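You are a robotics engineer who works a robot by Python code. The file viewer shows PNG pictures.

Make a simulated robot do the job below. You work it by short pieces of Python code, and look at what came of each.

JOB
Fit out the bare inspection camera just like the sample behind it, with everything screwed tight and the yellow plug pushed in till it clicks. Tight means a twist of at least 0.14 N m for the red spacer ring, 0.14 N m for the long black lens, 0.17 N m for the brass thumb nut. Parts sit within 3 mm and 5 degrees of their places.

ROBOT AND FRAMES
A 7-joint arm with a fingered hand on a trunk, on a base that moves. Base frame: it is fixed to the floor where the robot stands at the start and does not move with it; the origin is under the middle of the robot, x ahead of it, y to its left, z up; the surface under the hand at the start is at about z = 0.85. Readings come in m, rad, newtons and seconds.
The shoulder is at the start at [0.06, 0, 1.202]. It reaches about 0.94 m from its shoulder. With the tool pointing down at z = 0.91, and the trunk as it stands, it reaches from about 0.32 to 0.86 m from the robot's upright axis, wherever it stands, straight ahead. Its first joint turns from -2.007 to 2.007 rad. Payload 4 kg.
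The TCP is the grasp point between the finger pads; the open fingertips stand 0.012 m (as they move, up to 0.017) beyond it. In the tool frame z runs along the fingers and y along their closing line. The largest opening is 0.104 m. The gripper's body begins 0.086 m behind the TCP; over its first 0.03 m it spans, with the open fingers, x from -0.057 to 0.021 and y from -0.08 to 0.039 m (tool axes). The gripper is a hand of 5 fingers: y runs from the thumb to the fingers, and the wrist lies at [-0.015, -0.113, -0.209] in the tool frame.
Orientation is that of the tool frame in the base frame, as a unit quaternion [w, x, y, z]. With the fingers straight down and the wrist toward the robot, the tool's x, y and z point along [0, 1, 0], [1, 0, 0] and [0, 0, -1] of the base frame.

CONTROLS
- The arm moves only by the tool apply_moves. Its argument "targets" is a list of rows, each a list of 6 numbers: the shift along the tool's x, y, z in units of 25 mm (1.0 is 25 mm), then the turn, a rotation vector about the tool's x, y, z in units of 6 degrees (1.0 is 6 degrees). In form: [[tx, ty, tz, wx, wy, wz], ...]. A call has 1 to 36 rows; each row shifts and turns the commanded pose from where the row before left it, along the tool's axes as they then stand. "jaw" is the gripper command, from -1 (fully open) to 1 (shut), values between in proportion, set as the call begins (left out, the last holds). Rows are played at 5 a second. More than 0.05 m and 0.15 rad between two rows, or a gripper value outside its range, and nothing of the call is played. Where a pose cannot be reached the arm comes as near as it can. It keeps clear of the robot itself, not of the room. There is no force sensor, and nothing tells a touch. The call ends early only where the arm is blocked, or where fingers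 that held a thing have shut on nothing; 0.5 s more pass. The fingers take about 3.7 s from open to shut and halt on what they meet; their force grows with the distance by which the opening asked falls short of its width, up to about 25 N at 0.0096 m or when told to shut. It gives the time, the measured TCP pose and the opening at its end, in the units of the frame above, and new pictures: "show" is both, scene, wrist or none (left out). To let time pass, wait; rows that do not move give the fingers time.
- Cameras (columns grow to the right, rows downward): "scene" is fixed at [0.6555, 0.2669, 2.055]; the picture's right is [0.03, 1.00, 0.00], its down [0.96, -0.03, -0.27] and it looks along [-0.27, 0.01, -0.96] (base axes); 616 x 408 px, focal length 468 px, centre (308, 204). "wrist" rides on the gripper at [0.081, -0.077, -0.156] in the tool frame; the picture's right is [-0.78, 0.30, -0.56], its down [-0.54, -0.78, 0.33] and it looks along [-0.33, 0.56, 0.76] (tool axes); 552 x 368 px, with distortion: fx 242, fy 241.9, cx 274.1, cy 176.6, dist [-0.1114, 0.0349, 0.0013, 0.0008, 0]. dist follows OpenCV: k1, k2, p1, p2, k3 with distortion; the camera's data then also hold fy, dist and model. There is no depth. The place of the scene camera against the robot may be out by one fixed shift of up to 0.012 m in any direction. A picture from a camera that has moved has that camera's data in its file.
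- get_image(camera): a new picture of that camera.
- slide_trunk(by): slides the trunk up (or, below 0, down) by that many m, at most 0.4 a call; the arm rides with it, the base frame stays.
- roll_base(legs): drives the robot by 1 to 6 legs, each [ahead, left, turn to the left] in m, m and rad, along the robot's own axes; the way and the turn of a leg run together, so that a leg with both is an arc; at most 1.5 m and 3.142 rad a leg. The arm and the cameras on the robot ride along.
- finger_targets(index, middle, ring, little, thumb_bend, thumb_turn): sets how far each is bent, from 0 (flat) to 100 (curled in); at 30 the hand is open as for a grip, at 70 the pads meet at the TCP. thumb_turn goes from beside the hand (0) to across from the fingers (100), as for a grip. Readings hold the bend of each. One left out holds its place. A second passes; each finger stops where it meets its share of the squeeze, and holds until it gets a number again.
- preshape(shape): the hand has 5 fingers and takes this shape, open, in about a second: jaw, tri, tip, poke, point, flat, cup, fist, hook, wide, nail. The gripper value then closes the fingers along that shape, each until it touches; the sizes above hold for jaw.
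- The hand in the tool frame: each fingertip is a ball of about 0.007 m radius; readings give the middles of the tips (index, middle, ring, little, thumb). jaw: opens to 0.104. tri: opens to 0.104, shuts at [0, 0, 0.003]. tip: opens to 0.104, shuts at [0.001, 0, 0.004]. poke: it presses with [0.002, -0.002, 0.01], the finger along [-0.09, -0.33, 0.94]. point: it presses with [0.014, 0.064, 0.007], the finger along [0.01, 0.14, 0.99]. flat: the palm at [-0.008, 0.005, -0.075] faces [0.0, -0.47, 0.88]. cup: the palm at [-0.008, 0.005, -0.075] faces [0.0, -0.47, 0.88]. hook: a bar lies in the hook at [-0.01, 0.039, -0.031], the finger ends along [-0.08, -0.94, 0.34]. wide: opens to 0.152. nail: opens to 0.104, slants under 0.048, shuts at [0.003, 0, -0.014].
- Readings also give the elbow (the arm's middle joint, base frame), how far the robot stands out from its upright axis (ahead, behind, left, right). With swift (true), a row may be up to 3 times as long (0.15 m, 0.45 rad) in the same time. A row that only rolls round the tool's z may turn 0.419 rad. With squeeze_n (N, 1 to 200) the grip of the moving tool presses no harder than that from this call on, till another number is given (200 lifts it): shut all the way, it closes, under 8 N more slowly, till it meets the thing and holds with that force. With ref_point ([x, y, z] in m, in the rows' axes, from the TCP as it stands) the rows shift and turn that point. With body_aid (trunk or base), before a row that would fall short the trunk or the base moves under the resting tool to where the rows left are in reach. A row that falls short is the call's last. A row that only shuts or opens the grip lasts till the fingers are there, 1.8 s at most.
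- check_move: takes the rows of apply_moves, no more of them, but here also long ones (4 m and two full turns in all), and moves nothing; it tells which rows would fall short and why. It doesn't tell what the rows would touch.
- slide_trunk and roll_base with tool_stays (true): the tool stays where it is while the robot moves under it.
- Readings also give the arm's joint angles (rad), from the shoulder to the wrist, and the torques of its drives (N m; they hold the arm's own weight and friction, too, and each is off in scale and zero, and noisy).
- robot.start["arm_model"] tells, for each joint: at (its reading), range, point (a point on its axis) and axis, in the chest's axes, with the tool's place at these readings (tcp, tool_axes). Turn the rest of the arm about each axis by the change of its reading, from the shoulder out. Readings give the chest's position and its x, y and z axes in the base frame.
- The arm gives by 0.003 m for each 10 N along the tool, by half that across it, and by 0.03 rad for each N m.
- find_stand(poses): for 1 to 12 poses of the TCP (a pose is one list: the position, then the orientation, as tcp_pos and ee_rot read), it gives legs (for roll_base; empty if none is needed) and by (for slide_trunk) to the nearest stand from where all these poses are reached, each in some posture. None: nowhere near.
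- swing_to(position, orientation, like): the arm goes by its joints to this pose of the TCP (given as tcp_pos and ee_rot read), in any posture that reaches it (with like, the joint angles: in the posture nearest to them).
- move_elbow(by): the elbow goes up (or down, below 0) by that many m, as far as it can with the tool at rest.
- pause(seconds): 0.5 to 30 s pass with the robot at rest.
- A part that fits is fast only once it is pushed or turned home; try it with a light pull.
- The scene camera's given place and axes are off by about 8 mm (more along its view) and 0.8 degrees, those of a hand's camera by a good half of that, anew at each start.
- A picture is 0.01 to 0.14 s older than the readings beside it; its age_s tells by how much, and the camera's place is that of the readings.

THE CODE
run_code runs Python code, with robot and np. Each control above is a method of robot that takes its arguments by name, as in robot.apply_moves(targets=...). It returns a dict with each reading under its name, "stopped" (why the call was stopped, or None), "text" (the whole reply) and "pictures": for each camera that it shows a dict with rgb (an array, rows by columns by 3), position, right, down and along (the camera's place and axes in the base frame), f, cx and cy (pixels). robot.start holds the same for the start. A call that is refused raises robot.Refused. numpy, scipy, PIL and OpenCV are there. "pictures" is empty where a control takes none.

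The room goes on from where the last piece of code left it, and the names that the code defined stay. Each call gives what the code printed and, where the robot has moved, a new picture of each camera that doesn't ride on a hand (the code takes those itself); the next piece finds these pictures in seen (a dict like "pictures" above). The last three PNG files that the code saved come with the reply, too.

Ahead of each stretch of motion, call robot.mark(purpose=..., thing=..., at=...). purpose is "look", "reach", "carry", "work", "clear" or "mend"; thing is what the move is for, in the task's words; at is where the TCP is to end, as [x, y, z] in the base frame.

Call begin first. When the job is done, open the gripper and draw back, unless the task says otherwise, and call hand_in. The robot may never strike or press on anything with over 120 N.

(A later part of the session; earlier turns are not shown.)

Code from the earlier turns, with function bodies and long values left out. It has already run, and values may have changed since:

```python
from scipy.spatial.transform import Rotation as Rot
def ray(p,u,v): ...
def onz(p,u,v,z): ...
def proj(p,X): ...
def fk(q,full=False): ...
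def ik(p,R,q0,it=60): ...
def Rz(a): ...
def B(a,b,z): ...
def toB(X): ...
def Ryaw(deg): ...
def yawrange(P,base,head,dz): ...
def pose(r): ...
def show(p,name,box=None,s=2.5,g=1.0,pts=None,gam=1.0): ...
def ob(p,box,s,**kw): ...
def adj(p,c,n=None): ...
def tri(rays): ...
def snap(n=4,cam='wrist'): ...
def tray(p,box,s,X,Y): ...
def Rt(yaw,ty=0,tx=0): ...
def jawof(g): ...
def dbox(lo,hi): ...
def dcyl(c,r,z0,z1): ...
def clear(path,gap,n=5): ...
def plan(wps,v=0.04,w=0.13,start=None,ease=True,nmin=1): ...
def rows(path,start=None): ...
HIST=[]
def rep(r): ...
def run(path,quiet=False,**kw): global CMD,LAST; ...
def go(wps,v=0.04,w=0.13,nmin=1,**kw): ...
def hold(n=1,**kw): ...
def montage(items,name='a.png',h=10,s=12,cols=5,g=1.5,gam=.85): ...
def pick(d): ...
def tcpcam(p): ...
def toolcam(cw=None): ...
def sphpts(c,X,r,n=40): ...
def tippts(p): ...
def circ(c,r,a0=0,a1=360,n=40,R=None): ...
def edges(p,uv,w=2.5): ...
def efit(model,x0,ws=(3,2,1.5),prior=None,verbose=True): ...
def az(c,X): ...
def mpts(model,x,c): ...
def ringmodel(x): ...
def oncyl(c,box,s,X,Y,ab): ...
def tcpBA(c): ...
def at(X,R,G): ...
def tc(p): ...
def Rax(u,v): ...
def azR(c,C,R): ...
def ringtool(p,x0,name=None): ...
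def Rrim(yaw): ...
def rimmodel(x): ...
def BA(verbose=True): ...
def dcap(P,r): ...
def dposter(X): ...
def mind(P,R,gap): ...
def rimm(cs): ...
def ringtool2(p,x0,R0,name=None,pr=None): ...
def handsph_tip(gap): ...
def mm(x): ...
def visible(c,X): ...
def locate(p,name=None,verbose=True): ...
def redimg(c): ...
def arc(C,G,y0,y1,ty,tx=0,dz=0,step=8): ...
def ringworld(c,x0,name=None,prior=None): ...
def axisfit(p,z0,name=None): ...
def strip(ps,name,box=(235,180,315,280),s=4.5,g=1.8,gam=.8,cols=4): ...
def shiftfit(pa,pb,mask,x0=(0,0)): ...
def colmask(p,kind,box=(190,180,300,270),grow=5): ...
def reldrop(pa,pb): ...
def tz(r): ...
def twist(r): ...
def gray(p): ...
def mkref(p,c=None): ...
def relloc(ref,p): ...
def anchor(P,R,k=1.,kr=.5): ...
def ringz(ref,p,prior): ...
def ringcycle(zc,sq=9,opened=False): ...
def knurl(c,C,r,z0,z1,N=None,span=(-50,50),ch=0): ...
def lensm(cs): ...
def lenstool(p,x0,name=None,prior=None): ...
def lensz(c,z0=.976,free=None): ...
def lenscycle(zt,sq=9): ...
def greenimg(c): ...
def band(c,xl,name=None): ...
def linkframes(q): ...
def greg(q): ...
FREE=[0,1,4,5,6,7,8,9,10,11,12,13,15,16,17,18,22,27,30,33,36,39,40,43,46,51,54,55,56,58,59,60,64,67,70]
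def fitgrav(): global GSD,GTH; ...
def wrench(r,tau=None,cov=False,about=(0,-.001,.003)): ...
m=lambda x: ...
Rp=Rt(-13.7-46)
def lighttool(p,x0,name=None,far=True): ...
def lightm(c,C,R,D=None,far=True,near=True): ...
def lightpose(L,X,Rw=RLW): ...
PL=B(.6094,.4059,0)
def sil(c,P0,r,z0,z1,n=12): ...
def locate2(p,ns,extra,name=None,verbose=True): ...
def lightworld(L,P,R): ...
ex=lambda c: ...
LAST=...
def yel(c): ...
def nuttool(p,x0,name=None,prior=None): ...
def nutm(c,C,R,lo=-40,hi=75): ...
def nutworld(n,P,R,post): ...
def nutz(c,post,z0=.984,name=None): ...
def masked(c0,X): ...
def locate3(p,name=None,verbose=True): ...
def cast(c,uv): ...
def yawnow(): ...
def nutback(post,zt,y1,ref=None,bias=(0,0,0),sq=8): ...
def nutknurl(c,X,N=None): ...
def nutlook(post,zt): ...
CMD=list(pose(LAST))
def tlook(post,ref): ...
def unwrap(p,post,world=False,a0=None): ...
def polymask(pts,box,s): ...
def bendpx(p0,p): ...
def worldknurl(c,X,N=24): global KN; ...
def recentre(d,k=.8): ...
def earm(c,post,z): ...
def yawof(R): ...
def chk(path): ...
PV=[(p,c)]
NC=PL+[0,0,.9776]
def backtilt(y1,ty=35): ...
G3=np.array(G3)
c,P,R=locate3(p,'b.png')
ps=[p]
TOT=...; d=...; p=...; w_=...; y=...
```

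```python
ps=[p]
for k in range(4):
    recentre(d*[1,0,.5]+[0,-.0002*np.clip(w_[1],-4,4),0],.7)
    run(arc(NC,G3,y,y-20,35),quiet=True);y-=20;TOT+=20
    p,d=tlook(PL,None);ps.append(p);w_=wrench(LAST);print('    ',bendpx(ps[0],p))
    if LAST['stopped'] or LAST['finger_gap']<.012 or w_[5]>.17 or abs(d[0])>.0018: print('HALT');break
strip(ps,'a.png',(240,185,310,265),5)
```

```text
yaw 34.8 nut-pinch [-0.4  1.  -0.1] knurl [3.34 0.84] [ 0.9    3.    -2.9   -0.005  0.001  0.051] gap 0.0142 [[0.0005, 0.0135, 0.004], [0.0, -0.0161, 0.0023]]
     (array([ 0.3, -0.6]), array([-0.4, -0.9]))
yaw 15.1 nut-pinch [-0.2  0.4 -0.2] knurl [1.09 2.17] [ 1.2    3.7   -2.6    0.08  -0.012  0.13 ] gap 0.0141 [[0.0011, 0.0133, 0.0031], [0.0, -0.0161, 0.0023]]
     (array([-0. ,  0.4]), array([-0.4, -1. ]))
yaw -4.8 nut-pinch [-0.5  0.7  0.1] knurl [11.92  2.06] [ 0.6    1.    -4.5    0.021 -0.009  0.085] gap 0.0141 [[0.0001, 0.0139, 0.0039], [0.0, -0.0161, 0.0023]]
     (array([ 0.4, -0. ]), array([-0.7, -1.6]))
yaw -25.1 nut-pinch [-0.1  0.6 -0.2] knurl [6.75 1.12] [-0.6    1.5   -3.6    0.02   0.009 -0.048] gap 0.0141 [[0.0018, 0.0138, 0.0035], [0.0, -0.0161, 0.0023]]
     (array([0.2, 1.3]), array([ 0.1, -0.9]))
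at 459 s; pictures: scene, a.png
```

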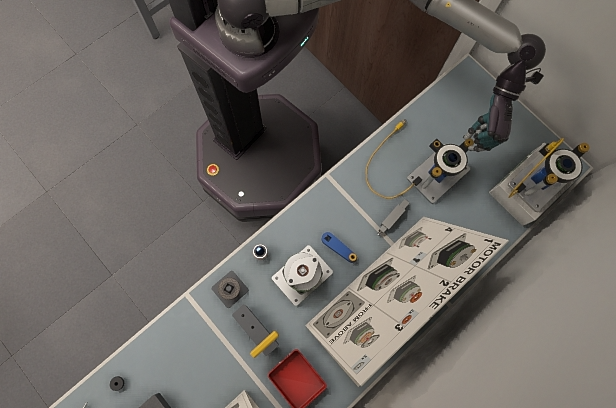

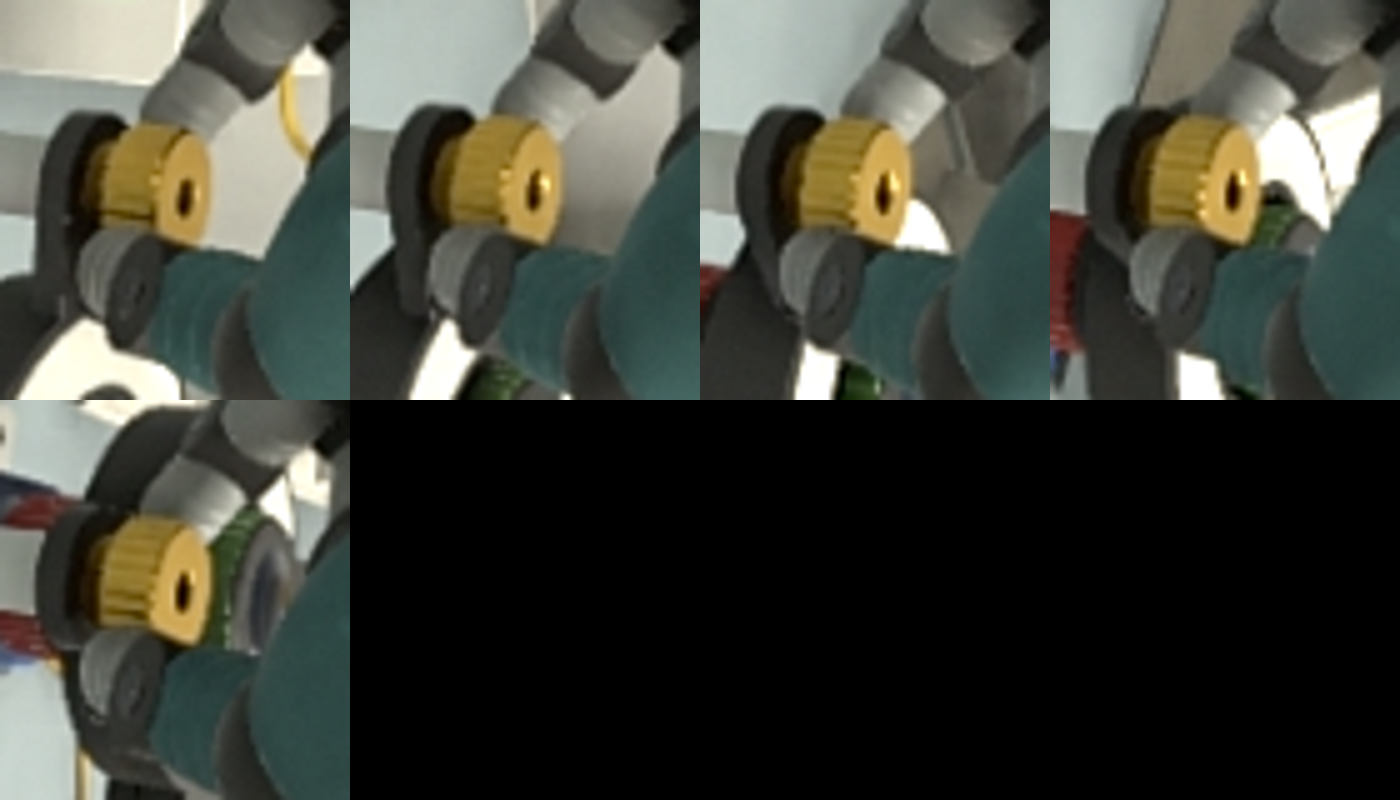

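```python
run([at(NC,Rt(y,35),G3)]*3+arc(NC,G3,y,90,35,step=8.4),jaw=jawof(.032),quiet=True);FREE.append(len(HIST)-1);y=90
p,d=tlook(PL,None);PV.append((p,locate3(p,verbose=False)[0]))
recentre(d,.9)
run([at(NC,Rt(y,35),G3)]*5,jaw=1,squeeze_n=24,quiet=True)
p,d=tlook(PL,None);ps=[p];w_=wrench(LAST)
for k in range(3):
    recentre(d*[1,0,.5]+[0,-.0002*np.clip(w_[1],-4,4),0],.6)
    run(arc(NC,G3,y,y-20,35),quiet=True);y-=20;TOT+=20
    p,d=tlook(PL,None);ps.append(p);w_=wrench(LAST);print('    ',bendpx(ps[0],p))
    if LAST['stopped'] or LAST['finger_gap']<.012 or w_[5]>.17 or abs(d[0])>.0018: print('HALT');break
strip(ps,'a.png',(240,185,310,265),5)
```

```text
yaw 89.9 nut-pinch [-0.5  0.8  2.5] knurl [0.41 2.58] [ 0.2    0.1   -0.8   -0.025  0.013  0.046] gap 0.0336 [[-0.001, 0.023, 0.0039], [0.0004, -0.0247, 0.0041]]
yaw 89.6 nut-pinch [ 0.3  1.1 -0.2] knurl [14.75  2.76] [ 1.4    1.1   -0.9    0.018 -0.001 -0.017] gap 0.0157 [[-0.0001, 0.0135, 0.0029], [-0.0001, -0.0157, 0.0023]]
yaw 70.1 nut-pinch [ 0.9  0.5 -1.1] knurl [8.54 1.92] [ 1.1    0.5   -1.1    0.137 -0.002  0.151] gap 0.0152 [[0.0009, 0.0133, 0.0027], [-0.0021, -0.0158, 0.0028]]
     (array([1.6, 1.2]), array([-0.5, -0.3]))
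yaw 50.1 nut-pinch [-0.   0.4 -0.3] knurl [4.82 5.03] [ 1.3    0.7   -2.7    0.125 -0.012  0.217] gap 0.0151 [[0.0009, 0.0133, 0.0027], [-0.0005, -0.016, 0.003]]
     (array([0.7, 0.6]), array([-1.7, -0.7]))
HALT
at 468 s; pictures: scene, a.png
```

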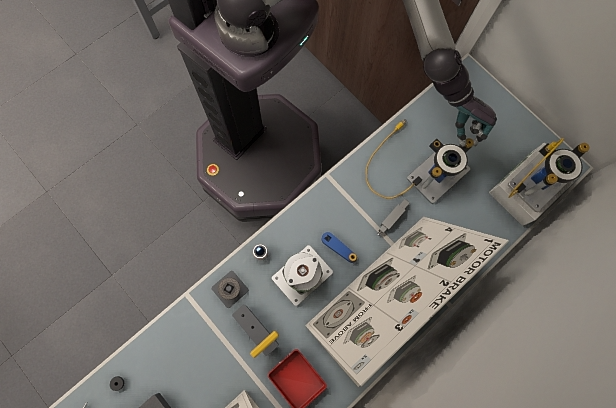

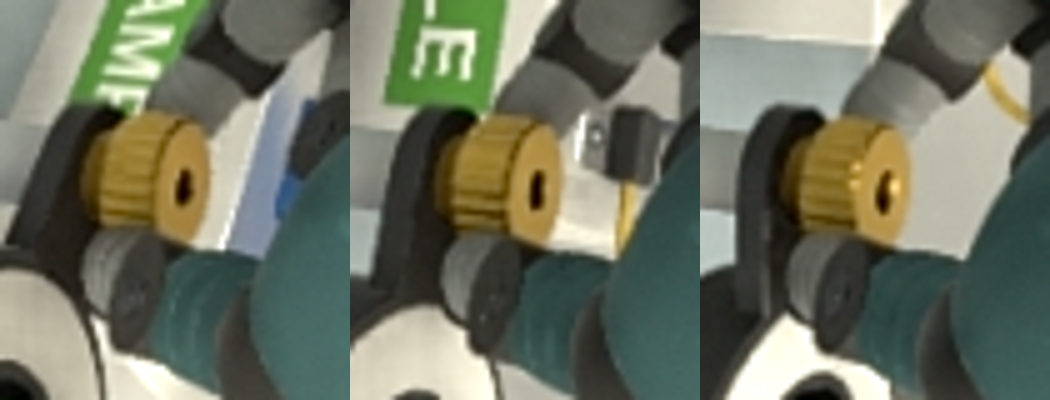

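```python
def tstep(dy,post=None):
    global y,TOT,p,d,w_
    post=PL if post is None else post
    k0=KN[0]
    recentre(d*[1,0,.5]+[0,-.0002*np.clip(w_[1],-4,4),0],.5)
    run(arc(NC,G3,y,y-dy,35),quiet=True);y-=dy;TOT+=dy
    p,d=tlook(post,None);ps.append(p);w_=wrench(LAST);turned=(k0-KN[0]+3)%15-3
    print('    ',bendpx(ps[0],p),'nut turned',round(turned,1),'of',dy);return turned
for k in range(5):
    t_=tstep(8)
    if LAST['stopped'] or LAST['finger_gap']<.012 or w_[5]>.27 or abs(d[0])>.0018 or t_<5: print('HALT');break
strip(ps[-8:],'a.png',(240,185,310,265),5)
```

```text
yaw 42.4 nut-pinch [-0.4  0.3 -0.5] knurl [5.47 0.59] [ 1.     1.4   -1.7    0.021  0.005  0.112] gap 0.0145 [[0.0009, 0.0133, 0.0027], [-0.0029, -0.0156, 0.0021]]
     (array([1. , 1.3]), array([-1.7, -0.7])) nut turned -0.6 of 8
HALT
at 469 s; pictures: scene, a.png
```

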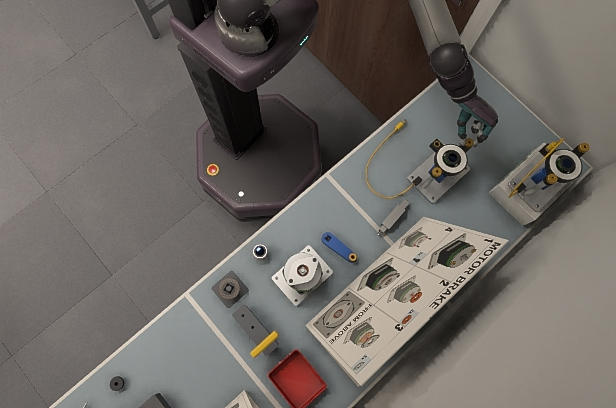

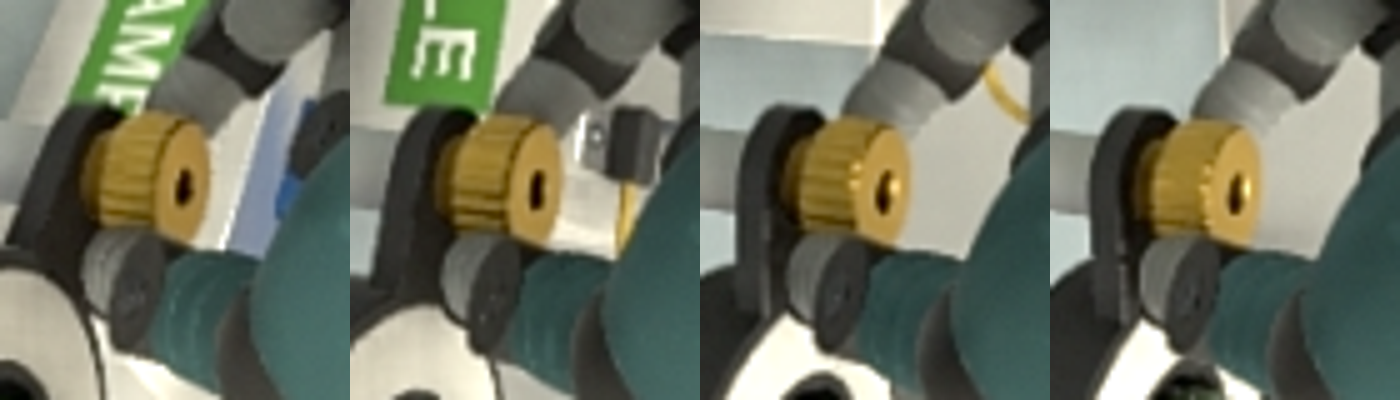

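```python
for k in range(4):
    t_=tstep(8)
    if LAST['stopped'] or LAST['finger_gap']<.012 or w_[5]>.27 or abs(d[0])>.0018: print('HALT');break
strip(ps[-8:],'a.png',(240,185,310,265),5)
```

```text
yaw 34.2 nut-pinch [-0.9  0.6 -0.7] knurl [9.44 2.34] [ 2.4    0.    -0.9    0.008 -0.007  0.173] gap 0.015 [[0.0009, 0.0133, 0.0027], [0.0001, -0.0162, 0.0028]]
     (array([1. , 0.5]), array([-2. , -0.9])) nut turned 11.0 of 8
yaw 26.3 nut-pinch [-6.3 -1.5 -1.9] knurl [10.92  1.57] [ -6.6   -11.7    -2.1    -0.091  -0.001  -0.009] gap 0.0139 [[0.0025, 0.0073, 0.0007], [0.0111, 0.0049, -0.0048]]
     (array([ 5.1, -4.3]), array([-4.7,  2.4])) nut turned -1.5 of 8
HALT
at 472 s; pictures: scene, a.png
```

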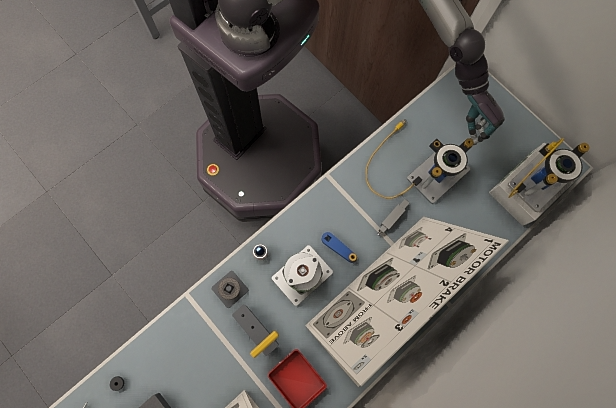

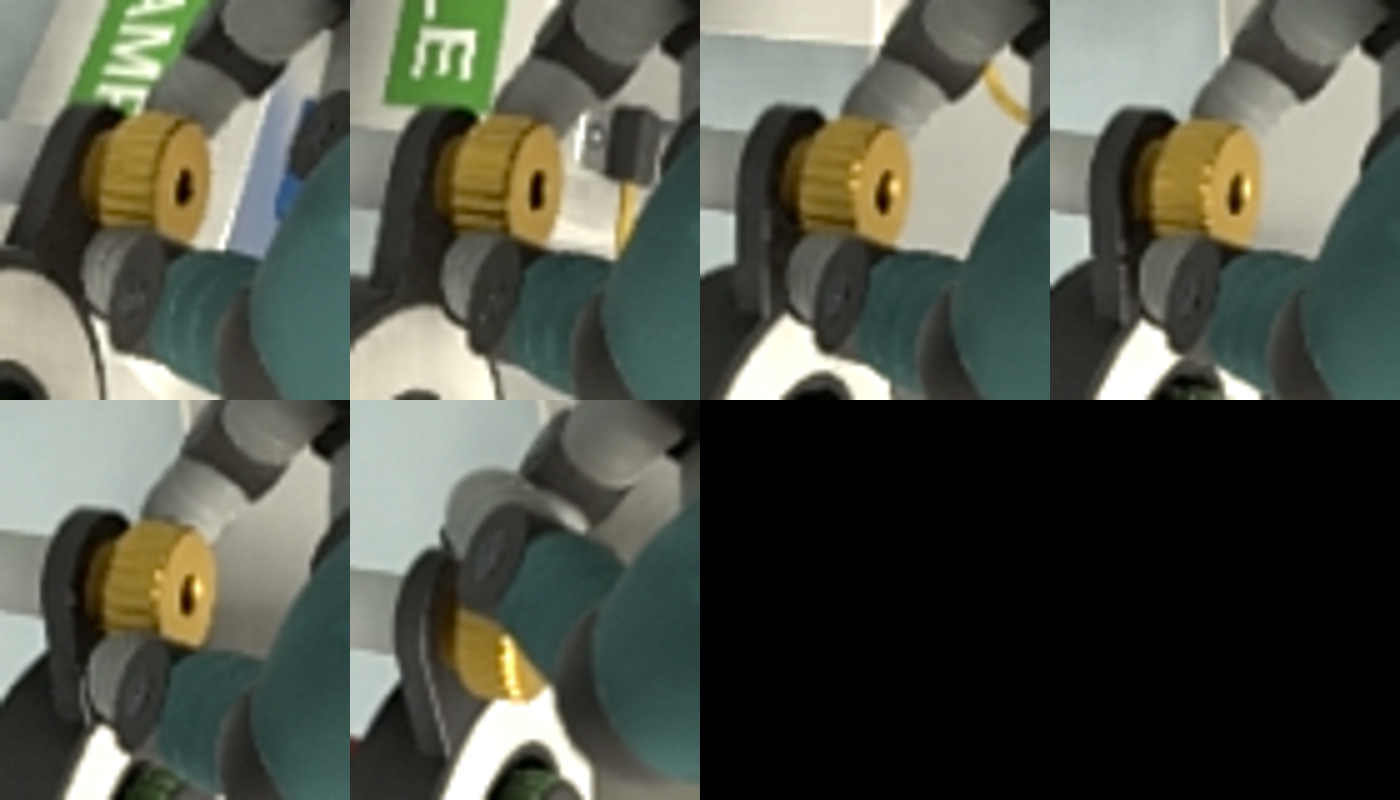

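```python
for k in range(3):
    r=robot.get_image(camera='wrist');print([k for k in r],r.get('joint torques'))
print(LAST['text'])
show(p,'a.png',(200,120,400,320),5,1.6,gam=.8,pts=tippts(p))
for i in range(len(HIST)-18,len(HIST)):
    P_,R_,r=HIST[i];print(i,round(yawof(R_)),r['finger_gap'],r['bend'],r['joint angles'][4:],r['joint torques'][4:],wrench(r))
```

```text
['stopped', 'text', 'taken', 'pictures'] None
['stopped', 'text', 'taken', 'pictures'] None
['stopped', 'text', 'taken', 'pictures'] None
clock: 471.3
tcp_pos: [0.2049, 0.7108, 0.9806]
ee_rot: [0.296, 0.199, 0.932, -0.061]
finger_gap: 0.0139
shape: tip
bend: [71.0, 100.0, 100.0, 100.0, 76.0, 97.0]
fingertips: [[0.0025, 0.0073, 0.0007], [-0.0085, -0.0015, -0.0589], [-0.0249, -0.0031, -0.0655], [-0.037, -0.0046, -0.0711], [0.0111, 0.0049, -0.0048]]
joint angles: [-1.292, 1.395, -1.269, 1.583, 1.211, 0.417, -0.632]
joint torques: [3.04, -13.47, -7.99, 5.12, -1.47, 0.12, -0.33]
elbow: [-0.2182, 0.4561, 1.2663]
joints allow a turn about the tool's z of: [0.524, -2.443]
trunk travel left (down, up): [-0.783, 0.207]
robot x, y, heading: [-0.0745, 0.119, 0.843]
stands out: [0.655, 0.276, 0.406, 0.276]
chest position: [-0.0735, 0.124, 1.2031]
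chest axes: [[0.6694, 0.7429, -0.0024], [-0.7429, 0.6694, -0.0037], [-0.0011, 0.0042, 1.0]]
180 -130 0.0128 [63.0, 100.0, 100.0, 100.0, 64.0, 100.0] [0.461, 2.004, 2.653] [0.22, 0.38, -0.01] [-1.6   -4.1   -1.2   -0.018 -0.005  0.094]
181 120 0.0336 [56.0, 93.0, 95.0, 96.0, 58.0, 100.0] [-0.604, 0.55, -1.838] [0.54, -0.45, 0.03] [ 0.3   -0.4   -0.    -0.068  0.003 -0.075]
182 120 0.0143 [65.0, 100.0, 100.0, 100.0, 64.0, 100.0] [-0.602, 0.552, -1.836] [0.78, -0.65, 0.09] [-0.5    2.3   -0.7    0.058  0.006  0.089]
183 105 0.0142 [65.0, 100.0, 100.0, 100.0, 64.0, 100.0] [-0.583, 0.232, -1.534] [0.46, -1.16, 0.08] [ 0.4    2.9   -2.4    0.027 -0.009  0.069]
184 90 0.0138 [65.0, 100.0, 100.0, 100.0, 64.0, 100.0] [-0.428, -0.08, -1.26] [0.04, -1.56, 0.12] [ 0.7    2.7   -2.7   -0.005 -0.012  0.094]
185 75 0.0143 [65.0, 100.0, 100.0, 100.0, 63.0, 100.0] [-0.093, -0.241, -1.131] [-0.07, -1.45, 0.18] [ 1.4    2.6   -1.7   -0.043 -0.012  0.093]
186 55 0.0143 [65.0, 100.0, 100.0, 100.0, 63.0, 100.0] [0.504, -0.267, -1.11] [-0.12, -1.02, 0.14] [ 2.     4.1   -0.1    0.096  0.004  0.049]
187 35 0.0142 [65.0, 100.0, 100.0, 100.0, 63.0, 100.0] [1.306, 0.148, -1.072] [0.3, -1.69, 0.1] [ 0.9    3.    -2.9   -0.005  0.001  0.051]
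188 15 0.0141 [65.0, 100.0, 100.0, 100.0, 63.0, 100.0] [1.084, 0.635, -0.265] [-0.21, -1.85, 0.15] [ 1.2    3.7   -2.6    0.08  -0.012  0.13 ]
189 -5 0.0141 [65.0, 100.0, 100.0, 100.0, 63.0, 100.0] [0.918, 1.014, 0.202] [-1.23, -1.01, 0.06] [ 0.6    1.    -4.5    0.021 -0.009  0.085]
190 -25 0.0141 [65.0, 100.0, 100.0, 100.0, 63.0, 100.0] [0.817, 1.37, 0.564] [-1.77, -0.48, -0.04] [-0.6    1.5   -3.6    0.02   0.009 -0.048]
191 90 0.0336 [57.0, 93.0, 95.0, 96.0, 58.0, 100.0] [2.306, 1.258, -2.625] [1.05, 0.33, 0.11] [ 0.2    0.1   -0.8   -0.025  0.013  0.046]
192 90 0.0157 [65.0, 96.0, 98.0, 99.0, 63.0, 100.0] [2.311, 1.255, -2.628] [1.0, 0.69, 0.08] [ 1.4    1.1   -0.9    0.018 -0.001 -0.017]
193 70 0.0152 [65.0, 100.0, 100.0, 100.0, 63.0, 100.0] [2.342, 0.913, -2.372] [0.84, 0.03, 0.12] [ 1.1    0.5   -1.1    0.137 -0.002  0.151]
194 50 0.0151 [66.0, 100.0, 100.0, 100.0, 63.0, 100.0] [2.169, 0.497, -1.988] [0.65, -0.55, 0.15] [ 1.3    0.7   -2.7    0.125 -0.012  0.217]
195 42 0.0145 [66.0, 100.0, 100.0, 100.0, 63.0, 100.0] [1.99, 0.307, -1.772] [0.49, -0.56, 0.16] [ 1.     1.4   -1.7    0.021  0.005  0.112]
196 34 0.015 [66.0, 100.0, 100.0, 100.0, 63.0, 100.0] [1.363, 0.195, -1.079] [0.26, -0.86, 0.25] [ 2.4    0.    -0.9    0.008 -0.007  0.173]
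197 26 0.0139 [71.0, 100.0, 100.0, 100.0, 76.0, 97.0] [1.211, 0.417, -0.632] [-1.47, 0.12, -0.33] [ -6.6   -11.7    -2.1    -0.091  -0.001  -0.009]
at 472 s; pictures: a.png
```

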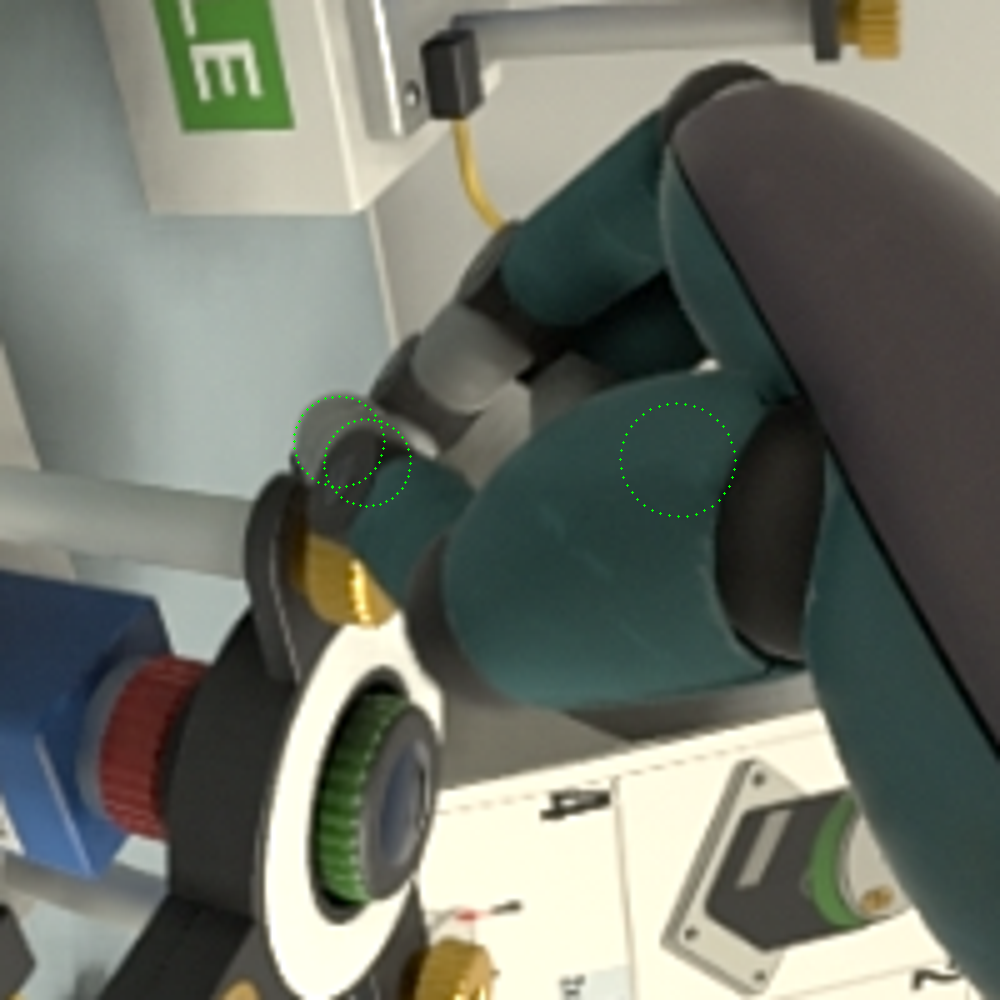

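```python
print(robot.start['arm_model'])
q=np.array(LAST['joint angles']);P_,R_,pts_,axs_=fk(q,True)
print('j7 axis in tool',R_.T@axs_[6],'pt',R_.T@(pts_[6]-P_), GSD)
print('elbow',toB(np.array(LAST['elbow'])))
for i,(P_,R_,r) in enumerate(HIST[:91]):
    if r['shape']=='tri' and r['finger_gap']<.04:
        w=wrench(r)
        print(i,round(yawof(R_)),round(np.degrees(np.arccos(min(1,-R_[2,2])))),r['finger_gap'],[ (np.array(r['fingertips'][j])*1000).round(1).tolist() for j in (0,1,4)],w[[0,1,2,5]])
for ty in (55,65,75):
    print('tilt',ty);clear(arc(NC,G3,30,-20,ty),.014,7)
    chk(plan([at(NC,Rt(30,ty),G3)])+arc(NC,G3,30,-20,ty))
```

```text
{'at': [-0.33109, 0.02618, -0.0096, 2.11237, -0.47822, 0.42551, 0.70127], 'range': [[-1.95477, 1.95477], [-0.31416, 2.70526], [-2.56563, 2.56563], [0.03491, 2.6529], [-2.86234, 2.86234], [-2.00713, 2.00713], [-3.00197, 3.00197]], 'point': [[0.0592, -0.001, -0.0998], [0.0591, -0.0011, 0.0002], [0.0616, -0.0003, 0.1051], [0.0675, 0.0016, 0.35], [0.1572, 0.0315, 0.2899], [0.3476, 0.095, 0.1621], [0.3898, 0.095, 0.1063]], 'axis': [[0.0007, 0.0009, -1.0], [-0.325, 0.9457, 0.0006], [0.024, 0.0076, 0.9997], [-0.3159, 0.9488, 0.0004], [0.8004, 0.2667, -0.5369], [-0.5149, 0.7644, -0.3879], [0.6024, 0.0007, -0.7982]], 'slides': [False, False, False, False, False, False, False], 'tcp': [0.4613, 0.1101, -0.047], 'tool_axes': [[0.0, 1.0, 0.0009], [1.0, 0.0, 0.0007], [0.0007, 0.0009, -1.0]]}
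j7 axis in tool [-0.      0.6018  0.7986] pt [-0.015  -0.0714 -0.1534] [0.3531 0.4068 0.2074 0.2444 0.0669 0.0807 0.038 ]
elbow [0.1235 0.4903 1.2663]
3 35 8 0.0282 [[8.9, 19.6, 3.9], [-9.3, 21.3, 2.7], [-0.4, -23.5, 2.6]] [-0.    -1.2    2.7   -0.058]
4 35 8 0.0266 [[8.9, 19.6, 3.9], [-8.7, 21.3, 4.4], [0.4, -23.0, 2.9]] [ 0.2   -1.3   -2.1   -0.012]
5 38 8 0.0059 [[8.5, 8.4, 3.7], [-9.1, 11.6, 3.9], [0.1, -11.2, 2.8]] [ 0.3   -1.5   -1.3   -0.028]
tilt 55
  clear ears (0.0024, 0, [0.0, -0.014, 0.004])
  clear studL (0.0039, 4, [0.0, 0.014, 0.004])
  clear light (0.0092, 0, [0.0, -0.014, 0.004])
  clear postL (0.0108, 2, [0.0, 0.014, 0.004])
  clear lens (0.0284, 0, [0.0, -0.014, 0.004])
  clear sock (0.0414, 0, [0.0, -0.014, 0.004])
  clear wall (0.0652, 7, [-0.015, -0.113, -0.209])
every row is in reach
fingertips at the last pose, as now bent (base frame): [[0.218, 0.706, 0.977], [0.194, 0.748, 1.021], [0.192, 0.742, 1.038], [0.193, 0.739, 1.051], [0.21, 0.713, 0.974]]
tilt 65
  clear ears (0.0024, 0, [0.0, -0.014, 0.004])
  clear studL (0.0039, 3, [0.0, 0.014, 0.004])
  clear light (0.0092, 0, [0.0, -0.014, 0.004])
  clear postL (0.0109, 3, [0.0, 0.014, 0.004])
  clear lens (0.0284, 0, [0.0, -0.014, 0.004])
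  clear sock (0.0414, 0, [0.0, -0.014, 0.004])
  clear wall (0.0456, 7, [-0.015, -0.113, -0.209])
every row is in reach
fingertips at the last pose, as now bent (base frame): [[0.218, 0.706, 0.977], [0.191, 0.754, 1.012], [0.189, 0.751, 1.03], [0.189, 0.751, 1.043], [0.21, 0.712, 0.972]]
tilt 75
  clear ears (0.0025, 0, [0.0, -0.014, 0.004])
  clear studL (0.0039, 1, [0.0, 0.014, 0.004])
  clear light (0.0092, 0, [0.0, -0.014, 0.004])
  clear postL (0.011, 6, [0.0, 0.014, 0.004])
  clear lens (0.0284, 0, [0.0, -0.014, 0.004])
  clear wall (0.0314, 7, [-0.015, -0.113, -0.209])
  clear sock (0.0414, 0, [0.0, -0.014, 0.004])
every row is in reach
fingertips at the last pose, as now bent (base frame): [[0.218, 0.706, 0.976], [0.189, 0.759, 1.001], [0.186, 0.759, 1.019], [0.185, 0.761, 1.032], [0.211, 0.711, 0.97]]
at 472 s; pictures: scene
```

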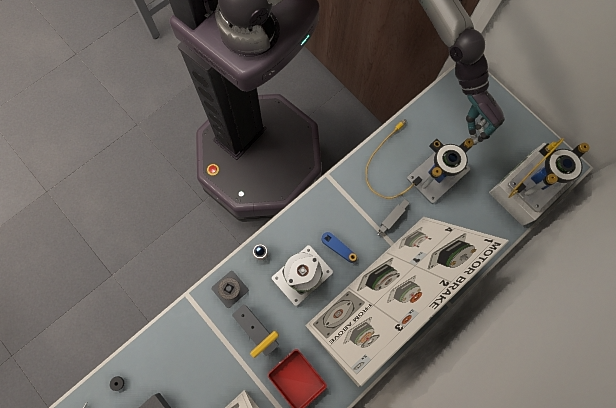

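```python
for i,(P_,R_,r) in enumerate(HIST[:91]):
    X=toB(P_)
    if abs(X[0]-.61)<.02 and abs(X[1]-.348)<.02:
        w=wrench(r)
        print(i,r['shape'],round(yawof(R_)),round(np.degrees(np.arccos(min(1,-R_[2,2])))),r['finger_gap'],[ (np.array(r['fingertips'][j])*1000).round(1).tolist() for j in (0,4)],w[[0,1,2,5]])
def ikpath(path,q=None):
    q=np.array(LAST['joint angles']) if q is None else q.copy();out=[]
    cp=np.array(LAST['chest position']);CA=np.array(LAST['chest axes']).T
    for P,R in path:
        for it in range(6):
            p_,R_,pts,axs=fk(q,True)
            Pc,Rc=(CA.T@(P-cp),CA.T@R) if CHESTFK else (P,R)
            e=np.r_[Pc-p_,.3*Rot.from_matrix(Rc@R_.T).as_rotvec()];J=np.r_[np.cross(axs,p_-pts).T,.3*axs.T]
            q=q+J.T@np.linalg.solve(J@J.T+1e-5*np.eye(6),e)
        out.append(q.copy())
    return np.array(out)
CHESTFK=np.linalg.norm(fk(q,True)[0]-np.array(LAST['tcp_pos']))>.05;print(CHESTFK)
for ty in (55,65):
    pth=plan([at(NC,Rt(30,ty),G3)]);a_=arc(NC,G3,30,-20,ty,step=12)
    print(ty);print(ikpath(pth+a_)[len(pth)-1:].round(2))
```

```text
5 tri 38 8 0.0059 [[8.5, 8.4, 3.7], [0.1, -11.2, 2.8]] [ 0.3   -1.5   -1.3   -0.028]
17 tip 48 12 0.0282 [[-0.5, 21.0, 3.6], [1.7, -24.8, 3.8]] [ 0.3   -0.3   -0.2    0.014]
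18 tip 48 12 0.0276 [[-0.5, 21.0, 3.6], [0.4, -25.4, 4.3]] [-0.3    0.5    1.     0.004]
19 tip 48 12 0.0294 [[-0.4, 20.0, 4.5], [-1.0, -25.6, 3.4]] [-1.1   2.2   4.2   0.02]
20 tip -3 12 0.0289 [[-0.4, 20.0, 4.5], [-1.0, -25.6, 3.4]] [2.6   2.6   2.8   0.118]
21 tip -78 12 0.0279 [[-0.4, 21.3, 4.1], [-0.6, -23.5, 3.1]] [ 3.3   -0.9    3.1    0.119]
22 tip 48 12 0.0443 [[0.6, 29.4, 3.7], [0.0, -30.1, 3.0]] [-0.2    0.8    0.4    0.036]
23 tip 48 12 0.0308 [[-0.6, 19.7, 3.7], [0.1, -24.9, 3.2]] [ 1.2   -1.3   -1.1    0.003]
24 tip -11 12 0.0286 [[0.3, 20.8, 4.2], [0.9, -24.2, 3.1]] [ 0.2   -0.6   -0.9    0.139]
25 tip -78 12 0.03 [[0.4, 20.0, 4.9], [0.1, -25.2, 2.9]] [ 1.6  -1.7  -0.2   0.06]
26 tip -78 12 0.0291 [[0.4, 20.0, 4.9], [0.1, -25.2, 2.9]] [ 1.9   -0.8   -4.2    0.028]
27 tip 48 12 0.0432 [[0.4, 28.6, 3.4], [0.6, -30.4, 3.3]] [-0.5    0.8    1.     0.042]
28 tip 48 12 0.0292 [[0.7, 19.5, 4.1], [0.2, -25.3, 2.8]] [ 0.9   -2.7   -2.1    0.013]
29 tip -78 12 0.0284 [[0.7, 19.5, 4.1], [0.2, -25.3, 2.8]] [-1.3   -0.6    1.1    0.127]
30 tip 48 12 0.0426 [[0.4, 29.2, 4.8], [0.4, -29.5, 2.9]] [ 0.2    0.2    0.2   -0.014]
31 tip 48 12 0.0301 [[-0.3, 20.7, 4.9], [-0.4, -24.3, 2.8]] [ 0.9   -2.6   -2.    -0.029]
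32 tip -78 12 0.0304 [[0.3, 20.0, 3.8], [-0.4, -24.3, 2.8]] [-2.8   -0.1    0.     0.099]
33 tip 48 12 0.0433 [[-0.4, 29.2, 3.6], [-1.0, -29.8, 3.0]] [-0.4   0.3   0.6  -0.05]
34 tip 48 12 0.0287 [[0.2, 22.4, 3.6], [0.4, -23.0, 3.2]] [ 0.1   -0.5    0.1    0.006]
35 tip -78 12 0.0298 [[-0.6, 21.5, 3.4], [1.2, -22.3, 2.9]] [-4.1    0.5    1.3    0.139]
36 tip 48 12 0.0431 [[-0.2, 29.3, 3.6], [0.0, -29.6, 3.1]] [-0.1    0.1    0.1   -0.018]
37 tip 48 12 0.0306 [[-0.1, 21.6, 4.1], [0.6, -23.7, 3.7]] [-0.6    0.2    1.9   -0.008]
38 tip -78 12 0.0306 [[-0.1, 21.6, 4.1], [2.2, -23.1, 2.4]] [-8.3    1.7    2.2    0.132]
39 tip -78 12 0.0442 [[-0.1, 29.0, 4.2], [1.5, -30.0, 2.2]] [ 0.    -0.1   -0.6   -0.014]
40 tip 48 12 0.0442 [[-0.1, 29.0, 4.2], [-0.5, -30.7, 3.0]] [ 0.2   0.1   0.8  -0.03]
41 tip 48 12 0.0308 [[0.1, 21.5, 4.7], [-0.5, -26.2, 2.9]] [ 0.5   -2.    -1.3   -0.014]
42 tip -78 12 0.028 [[-0.9, 19.5, 3.5], [0.3, -25.0, 2.9]] [ 2.3   -1.6    0.9    0.107]
43 tip 48 12 0.0439 [[0.1, 28.8, 4.3], [0.1, -30.5, 3.5]] [-0.1   -0.6   -0.4   -0.045]
44 tip 48 12 0.0305 [[-0.5, 20.1, 3.8], [-0.2, -24.9, 3.8]] [ 0.8   -0.8   -1.6    0.006]
45 tip -78 12 0.0267 [[0.6, 21.0, 3.9], [0.2, -23.5, 3.8]] [ 3.    -2.7   -1.9    0.084]
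46 tip 48 12 0.0444 [[-0.1, 29.4, 4.2], [0.3, -29.7, 3.2]] [-0.1    0.4    0.5   -0.043]
47 tip 48 12 0.0293 [[0.6, 20.4, 4.5], [0.3, -25.0, 2.8]] [ 1.1    0.6   -1.1    0.037]
48 tip -78 12 0.0272 [[0.9, 20.9, 4.4], [-0.8, -23.7, 3.5]] [-0.9   -1.3    1.7    0.218]
49 tip -78 12 0.0267 [[-0.1, 20.4, 4.5], [-0.9, -23.0, 2.8]] [-0.4   -1.3    0.7    0.166]
50 tip -87 12 0.0267 [[0.8, 21.2, 4.0], [-0.1, -22.4, 3.7]] [ 0.2   -1.8    1.     0.262]
51 tip -52 12 0.0432 [[0.2, 28.5, 3.7], [-0.9, -29.9, 3.2]] [0.    0.1   1.    0.028]
52 tip -52 12 0.0284 [[0.0, 20.7, 2.9], [0.1, -23.0, 3.2]] [-0.6    1.2   -0.8   -0.061]
53 tip -78 12 0.0255 [[0.0, 20.7, 2.9], [-4.9, -22.4, 1.3]] [ 3.8   -1.    -2.6    0.247]
54 tip -78 12 0.0474 [[-0.2, 29.7, 2.4], [0.5, -31.5, 2.4]] [-0.1    0.2   -0.1    0.001]
59 tip 150 0 0.0314 [[0.1, 20.5, 3.9], [0.5, -26.0, 3.5]] [ 0.2   -0.5   -0.9   -0.026]
60 tip 150 0 0.0314 [[0.1, 20.5, 3.9], [0.5, -26.0, 3.5]] [-0.1   -0.1   -0.3   -0.054]
61 tip 150 0 0.032 [[-0.6, 19.9, 3.1], [0.5, -26.0, 3.5]] [ 0.4    0.5    3.5   -0.019]
62 tip 40 0 0.0308 [[0.2, 20.3, 4.0], [1.2, -24.4, 2.9]] [ 2.5   -2.1    1.3    0.115]
63 tip -78 0 0.0309 [[-0.1, 21.8, 4.0], [1.0, -25.3, 3.0]] [-0.2   -1.4    2.4    0.091]
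64 tip 150 0 0.0459 [[-0.2, 29.8, 4.0], [0.5, -31.0, 3.7]] [ 0.1   -0.    -0.2   -0.048]
65 tip 150 0 0.031 [[-0.5, 22.0, 3.8], [-0.9, -22.7, 2.8]] [-0.7   -0.7   -0.2    0.022]
66 tip -78 0 0.0291 [[-1.6, 21.5, 3.8], [-0.3, -24.4, 3.1]] [ 2.5    0.3   -3.1    0.139]
67 tip 150 0 0.0456 [[-0.5, 30.0, 4.2], [-0.4, -31.5, 2.7]] [ 0.1   -0.    -0.4   -0.003]
68 tip 150 0 0.0315 [[0.3, 22.1, 4.1], [-0.1, -24.0, 2.4]] [-0.7   -0.7   -0.4   -0.013]
69 tip -78 0 0.0288 [[0.3, 22.1, 4.1], [-0.1, -24.0, 2.4]] [ 0.8   -2.3   -0.9    0.083]
70 tip 150 0 0.047 [[-0.2, 29.3, 4.0], [0.3, -30.8, 2.3]] [ 0.    0.2   0.3  -0.07]
71 tip 150 0 0.0321 [[1.6, 22.5, 3.9], [-1.2, -24.4, 3.2]] [ 0.4    0.3   -0.1   -0.065]
72 tip -78 0 0.0314 [[-0.4, 22.3, 3.9], [-1.0, -23.0, 2.9]] [-0.2  -1.   -1.1   0.03]
73 tip 110 0 0.0463 [[0.1, 29.6, 4.2], [0.7, -31.0, 3.5]] [ 0.1    0.2   -0.1   -0.054]
74 tip 110 0 0.0292 [[-0.1, 21.9, 4.5], [0.2, -23.4, 3.4]] [-0.4   -0.6   -0.    -0.009]
75 tip -2 0 0.0297 [[-0.9, 21.0, 4.5], [0.2, -23.4, 3.4]] [-0.6   -1.1    0.6    0.122]
76 tip -37 0 0.0295 [[-0.5, 21.8, 4.3], [0.2, -23.4, 3.4]] [-2.    -3.9   -1.9    0.125]
77 tip -78 0 0.0292 [[0.5, 22.6, 3.5], [-3.7, -22.9, 2.5]] [-4.2   -2.8   -1.5    0.366]
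78 tip -78 0 0.0456 [[-0.1, 29.8, 4.0], [-1.6, -31.0, 3.0]] [-0.2   -0.1   -0.7    0.004]
84 tri -45 2 0.0788 [[9.3, 42.1, 4.4], [-0.1, -48.9, 4.3]] [-0.4    0.3   -2.1   -0.062]
85 tri -45 0 0.0788 [[9.3, 42.1, 4.4], [-0.1, -48.9, 4.3]] [ 0.4    0.3   -0.6    0.042]
86 tri -45 1 0.0788 [[9.3, 42.1, 4.4], [-0.1, -48.9, 4.3]] [ 0.3   0.7  -0.2   0.05]
87 tri -45 1 0.079 [[9.3, 42.1, 4.4], [-0.1, -48.9, 4.3]] [ 0.9    1.2   -0.3    0.013]
88 tri -45 1 0.079 [[9.3, 42.1, 4.4], [-0.1, -48.9, 4.3]] [0.4   0.7   0.    0.063]
89 tri -45 1 0.079 [[9.3, 42.1, 4.4], [-0.1, -48.9, 4.3]] [-0.     0.7    1.8    0.077]
90 tri -45 1 0.1029 [[9.3, 55.5, 3.3], [0.9, -58.9, 2.4]] [ 0.    -0.2   -0.5    0.067]
True
55
[[-1.42  1.69 -1.44  1.56  1.05  0.44 -0.43]
 [-1.41  1.76 -1.51  1.49  1.    0.58 -0.3 ]
 [-1.34  1.82 -1.62  1.35  0.92  0.82 -0.08]
 [-1.25  1.83 -1.69  1.18  0.85  1.04  0.09]
 [-1.14  1.82 -1.73  0.99  0.79  1.26  0.25]
 [-1.01  1.79 -1.75  0.77  0.76  1.47  0.39]
 [-0.93  1.77 -1.75  0.65  0.74  1.59  0.47]]
65
[[-1.46  1.87 -1.54  1.51  0.95  0.52 -0.28]
 [-1.42  1.91 -1.6   1.44  0.91  0.65 -0.18]
 [-1.33  1.93 -1.69  1.27  0.83  0.9  -0.02]
 [-1.22  1.91 -1.75  1.08  0.76  1.13  0.12]
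 [-1.09  1.87 -1.78  0.85  0.71  1.36  0.25]
 [-0.92  1.83 -1.8   0.58  0.68  1.61  0.39]
 [-0.81  1.79 -1.8   0.38  0.67  1.75  0.47]]
at 472 s; pictures: none, as the robot has not moved
```

```python
p_,c_=PV[0]
def onb(c,uv,b):
    d_=toB(np.ravel(ray(c,np.array(uv,float))));o=toB(np.array(c['position']));return o+d_*(b-o[2-1])/d_[1]
for b in(.70,.73): print('handle base',onb(c_,[950/2.5,122/2.5],b).round(3))
Rp=Rt(26);p0=CMD[0].copy()
w1=(p0+Rp@[.007,.003,-.001],Rt(26,38))
pth=[w1,w1,w1]+plan([at(NC,Rt(22,65),G3)],w=.12,start=w1)
Q=ikpath(pth+arc(NC,G3,22,-12,65))
cp=np.array(LAST['chest position']);CA=np.array(LAST['chest axes']).T
for q in Q[[0,len(pth)-1,-1]]:
    pts=fk(q,True)[2];print(toB(cp+pts[[3,5,6]]@CA.T).round(3).tolist())
clear(pth[3:],.034,4)
```

```text
Traceback (most recent call last):
  File "code125", line 4, in <module>
    for b in(.70,.73): print('handle base',onb(c_,[950/2.5,122/2.5],b).round(3))
                                           ~~~^^^^^^^^^^^^^^^^^^^^^^^^
  File "code125", line 3, in onb
    d_=toB(np.ravel(ray(c,np.array(uv,float))));o=toB(np.array(c['position']));return o+d_*(b-o[2-1])/d_[1]
                    ~~~^^^^^^^^^^^^^^^^^^^^^^
TypeError: ray() missing 1 required positional argument: 'v'
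at 472 s; pictures: none, as the robot has not moved
```

```python
def onb(c,uv,b):
    d_=toB(np.ravel(ray(c,*uv)));o=toB(np.array(c['position']));return o+d_*(b-o[1])/d_[1]
for b in(.70,.73): print('handle base',onb(c_,[950/2.5,122/2.5],b).round(3))
Rp=Rt(26);p0=CMD[0].copy()
w1=(p0+Rp@[.007,.003,-.001],Rt(26,38))
pth=[w1,w1,w1]+plan([at(NC,Rt(22,65),G3)],w=.12,start=w1)
Q=ikpath(pth+arc(NC,G3,22,-12,65))
cp=np.array(LAST['chest position']);CA=np.array(LAST['chest axes']).T
for q in Q[[0,len(pth)-1,-1]]:
    pts=fk(q,True)[2];print(toB(cp+pts[[3,5,6]]@CA.T).round(3).tolist())
clear(pth[3:],.034,4)
```

```text
Traceback (most recent call last):
  File "code126", line 3, in <module>
    for b in(.70,.73): print('handle base',onb(c_,[950/2.5,122/2.5],b).round(3))
                                           ~~~^^^^^^^^^^^^^^^^^^^^^^^^
  File "code126", line 2, in onb
    d_=toB(np.ravel(ray(c,*uv)));o=toB(np.array(c['position']));return o+d_*(b-o[1])/d_[1]
  File "code3", line 29, in toB
    def toB(X): return np.array(X)@RB
                       ~~~~~~~~~~~^~~
ValueError: matmul: Input operand 1 has a mismatch in its core dimension 0, with gufunc signature (n?,k),(k,m?)->(n?,m?) (size 3 is different from 6)
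at 472 s; pictures: none, as the robot has not moved
```

```python
def onb(c,uv,b):
    o,d_=ray(c,*uv);o=toB(o);d_=toB(d_);return o+d_*(b-o[1])/d_[1]
for b in(.70,.73): print('handle base',onb(c_,[950/2.5,122/2.5],b).round(3))
Rp=Rt(26);p0=CMD[0].copy()
w1=(p0+Rp@[.007,.003,-.001],Rt(26,38))
pth=[w1,w1,w1]+plan([at(NC,Rt(22,65),G3)],w=.12,start=w1)
Q=ikpath(pth+arc(NC,G3,22,-12,65))
cp=np.array(LAST['chest position']);CA=np.array(LAST['chest axes']).T
for q in Q[[0,len(pth)-1,-1]]:
    pts=fk(q,True)[2];print(toB(cp+pts[[3,5,6]]@CA.T).round(3).tolist())
clear(pth[3:],.034,4)
```

```text
handle base [0.289 0.7   1.024]
handle base [0.263 0.73  1.013]
[[0.117, 0.496, 1.243], [0.456, 0.471, 1.156], [0.508, 0.459, 1.112]]
[[0.09, 0.48, 1.088], [0.435, 0.537, 1.081], [0.493, 0.506, 1.057]]
[[0.227, 0.454, 1.111], [0.538, 0.612, 1.081], [0.569, 0.554, 1.057]]
  clear ears (0.0067, 4, [0.0, -0.024, 0.004])
  clear light (0.0095, 4, [0.0, -0.024, 0.004])
  clear studL (0.0126, 0, [0.0, -0.024, 0.004])
  clear postL (0.0164, 0, [0.0, -0.024, 0.004])
at 472 s; pictures: none, as the robot has not moved
```

```python
robot.mark(purpose='mend',thing='brass thumb nut',at=[float(v) for v in NC])
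run(pth,jaw=jawof(.033));y=22
def plook(post,name=None):
    p=snap(3);c=locate3(p,name,verbose=False)[0];return p,c
p,c=plook(PL,'a.png');P,R=tcpBA(c);print(toB(P-CMD[0])*1000,wrench(LAST))
print('pinch-NC',(Rt(y).T@(P+R@G3-NC)*1000).round(1))
show(p,'b.png',(240,185,310,265),11,1.6,gam=.8,pts=np.vstack([tippts(p)]+[proj(c,circ(PL+[0,0,z],.0107,n=40)) for z in(.9821,.9725)]))
```

```text
t 474.9 stop None tcpB [0.6087 0.4088 0.9786] err mm [-0.3 -0.5 -0.5] rot deg [-0.27 -0.3  -0.05] gap 0.0333
   tips [[0.0003, 0.0239, 0.0041], [-0.0079, -0.0039, -0.0468], [0.0001, -0.025, 0.0027]] q [-1.401, 1.84, -1.532, 1.386, 0.698, 0.667, -0.026] tau [-1.04, -15.79, -8.28, 1.92, -0.59, -0.28, 0.15] cz 1.2037
[-2.2135  0.0113  0.4831] [ 1.6   -0.    -0.8    0.03   0.004  0.33 ]
pinch-NC [ 0.8 -2.  -0.5]
at 475 s; pictures: scene, a.png, b.png
```

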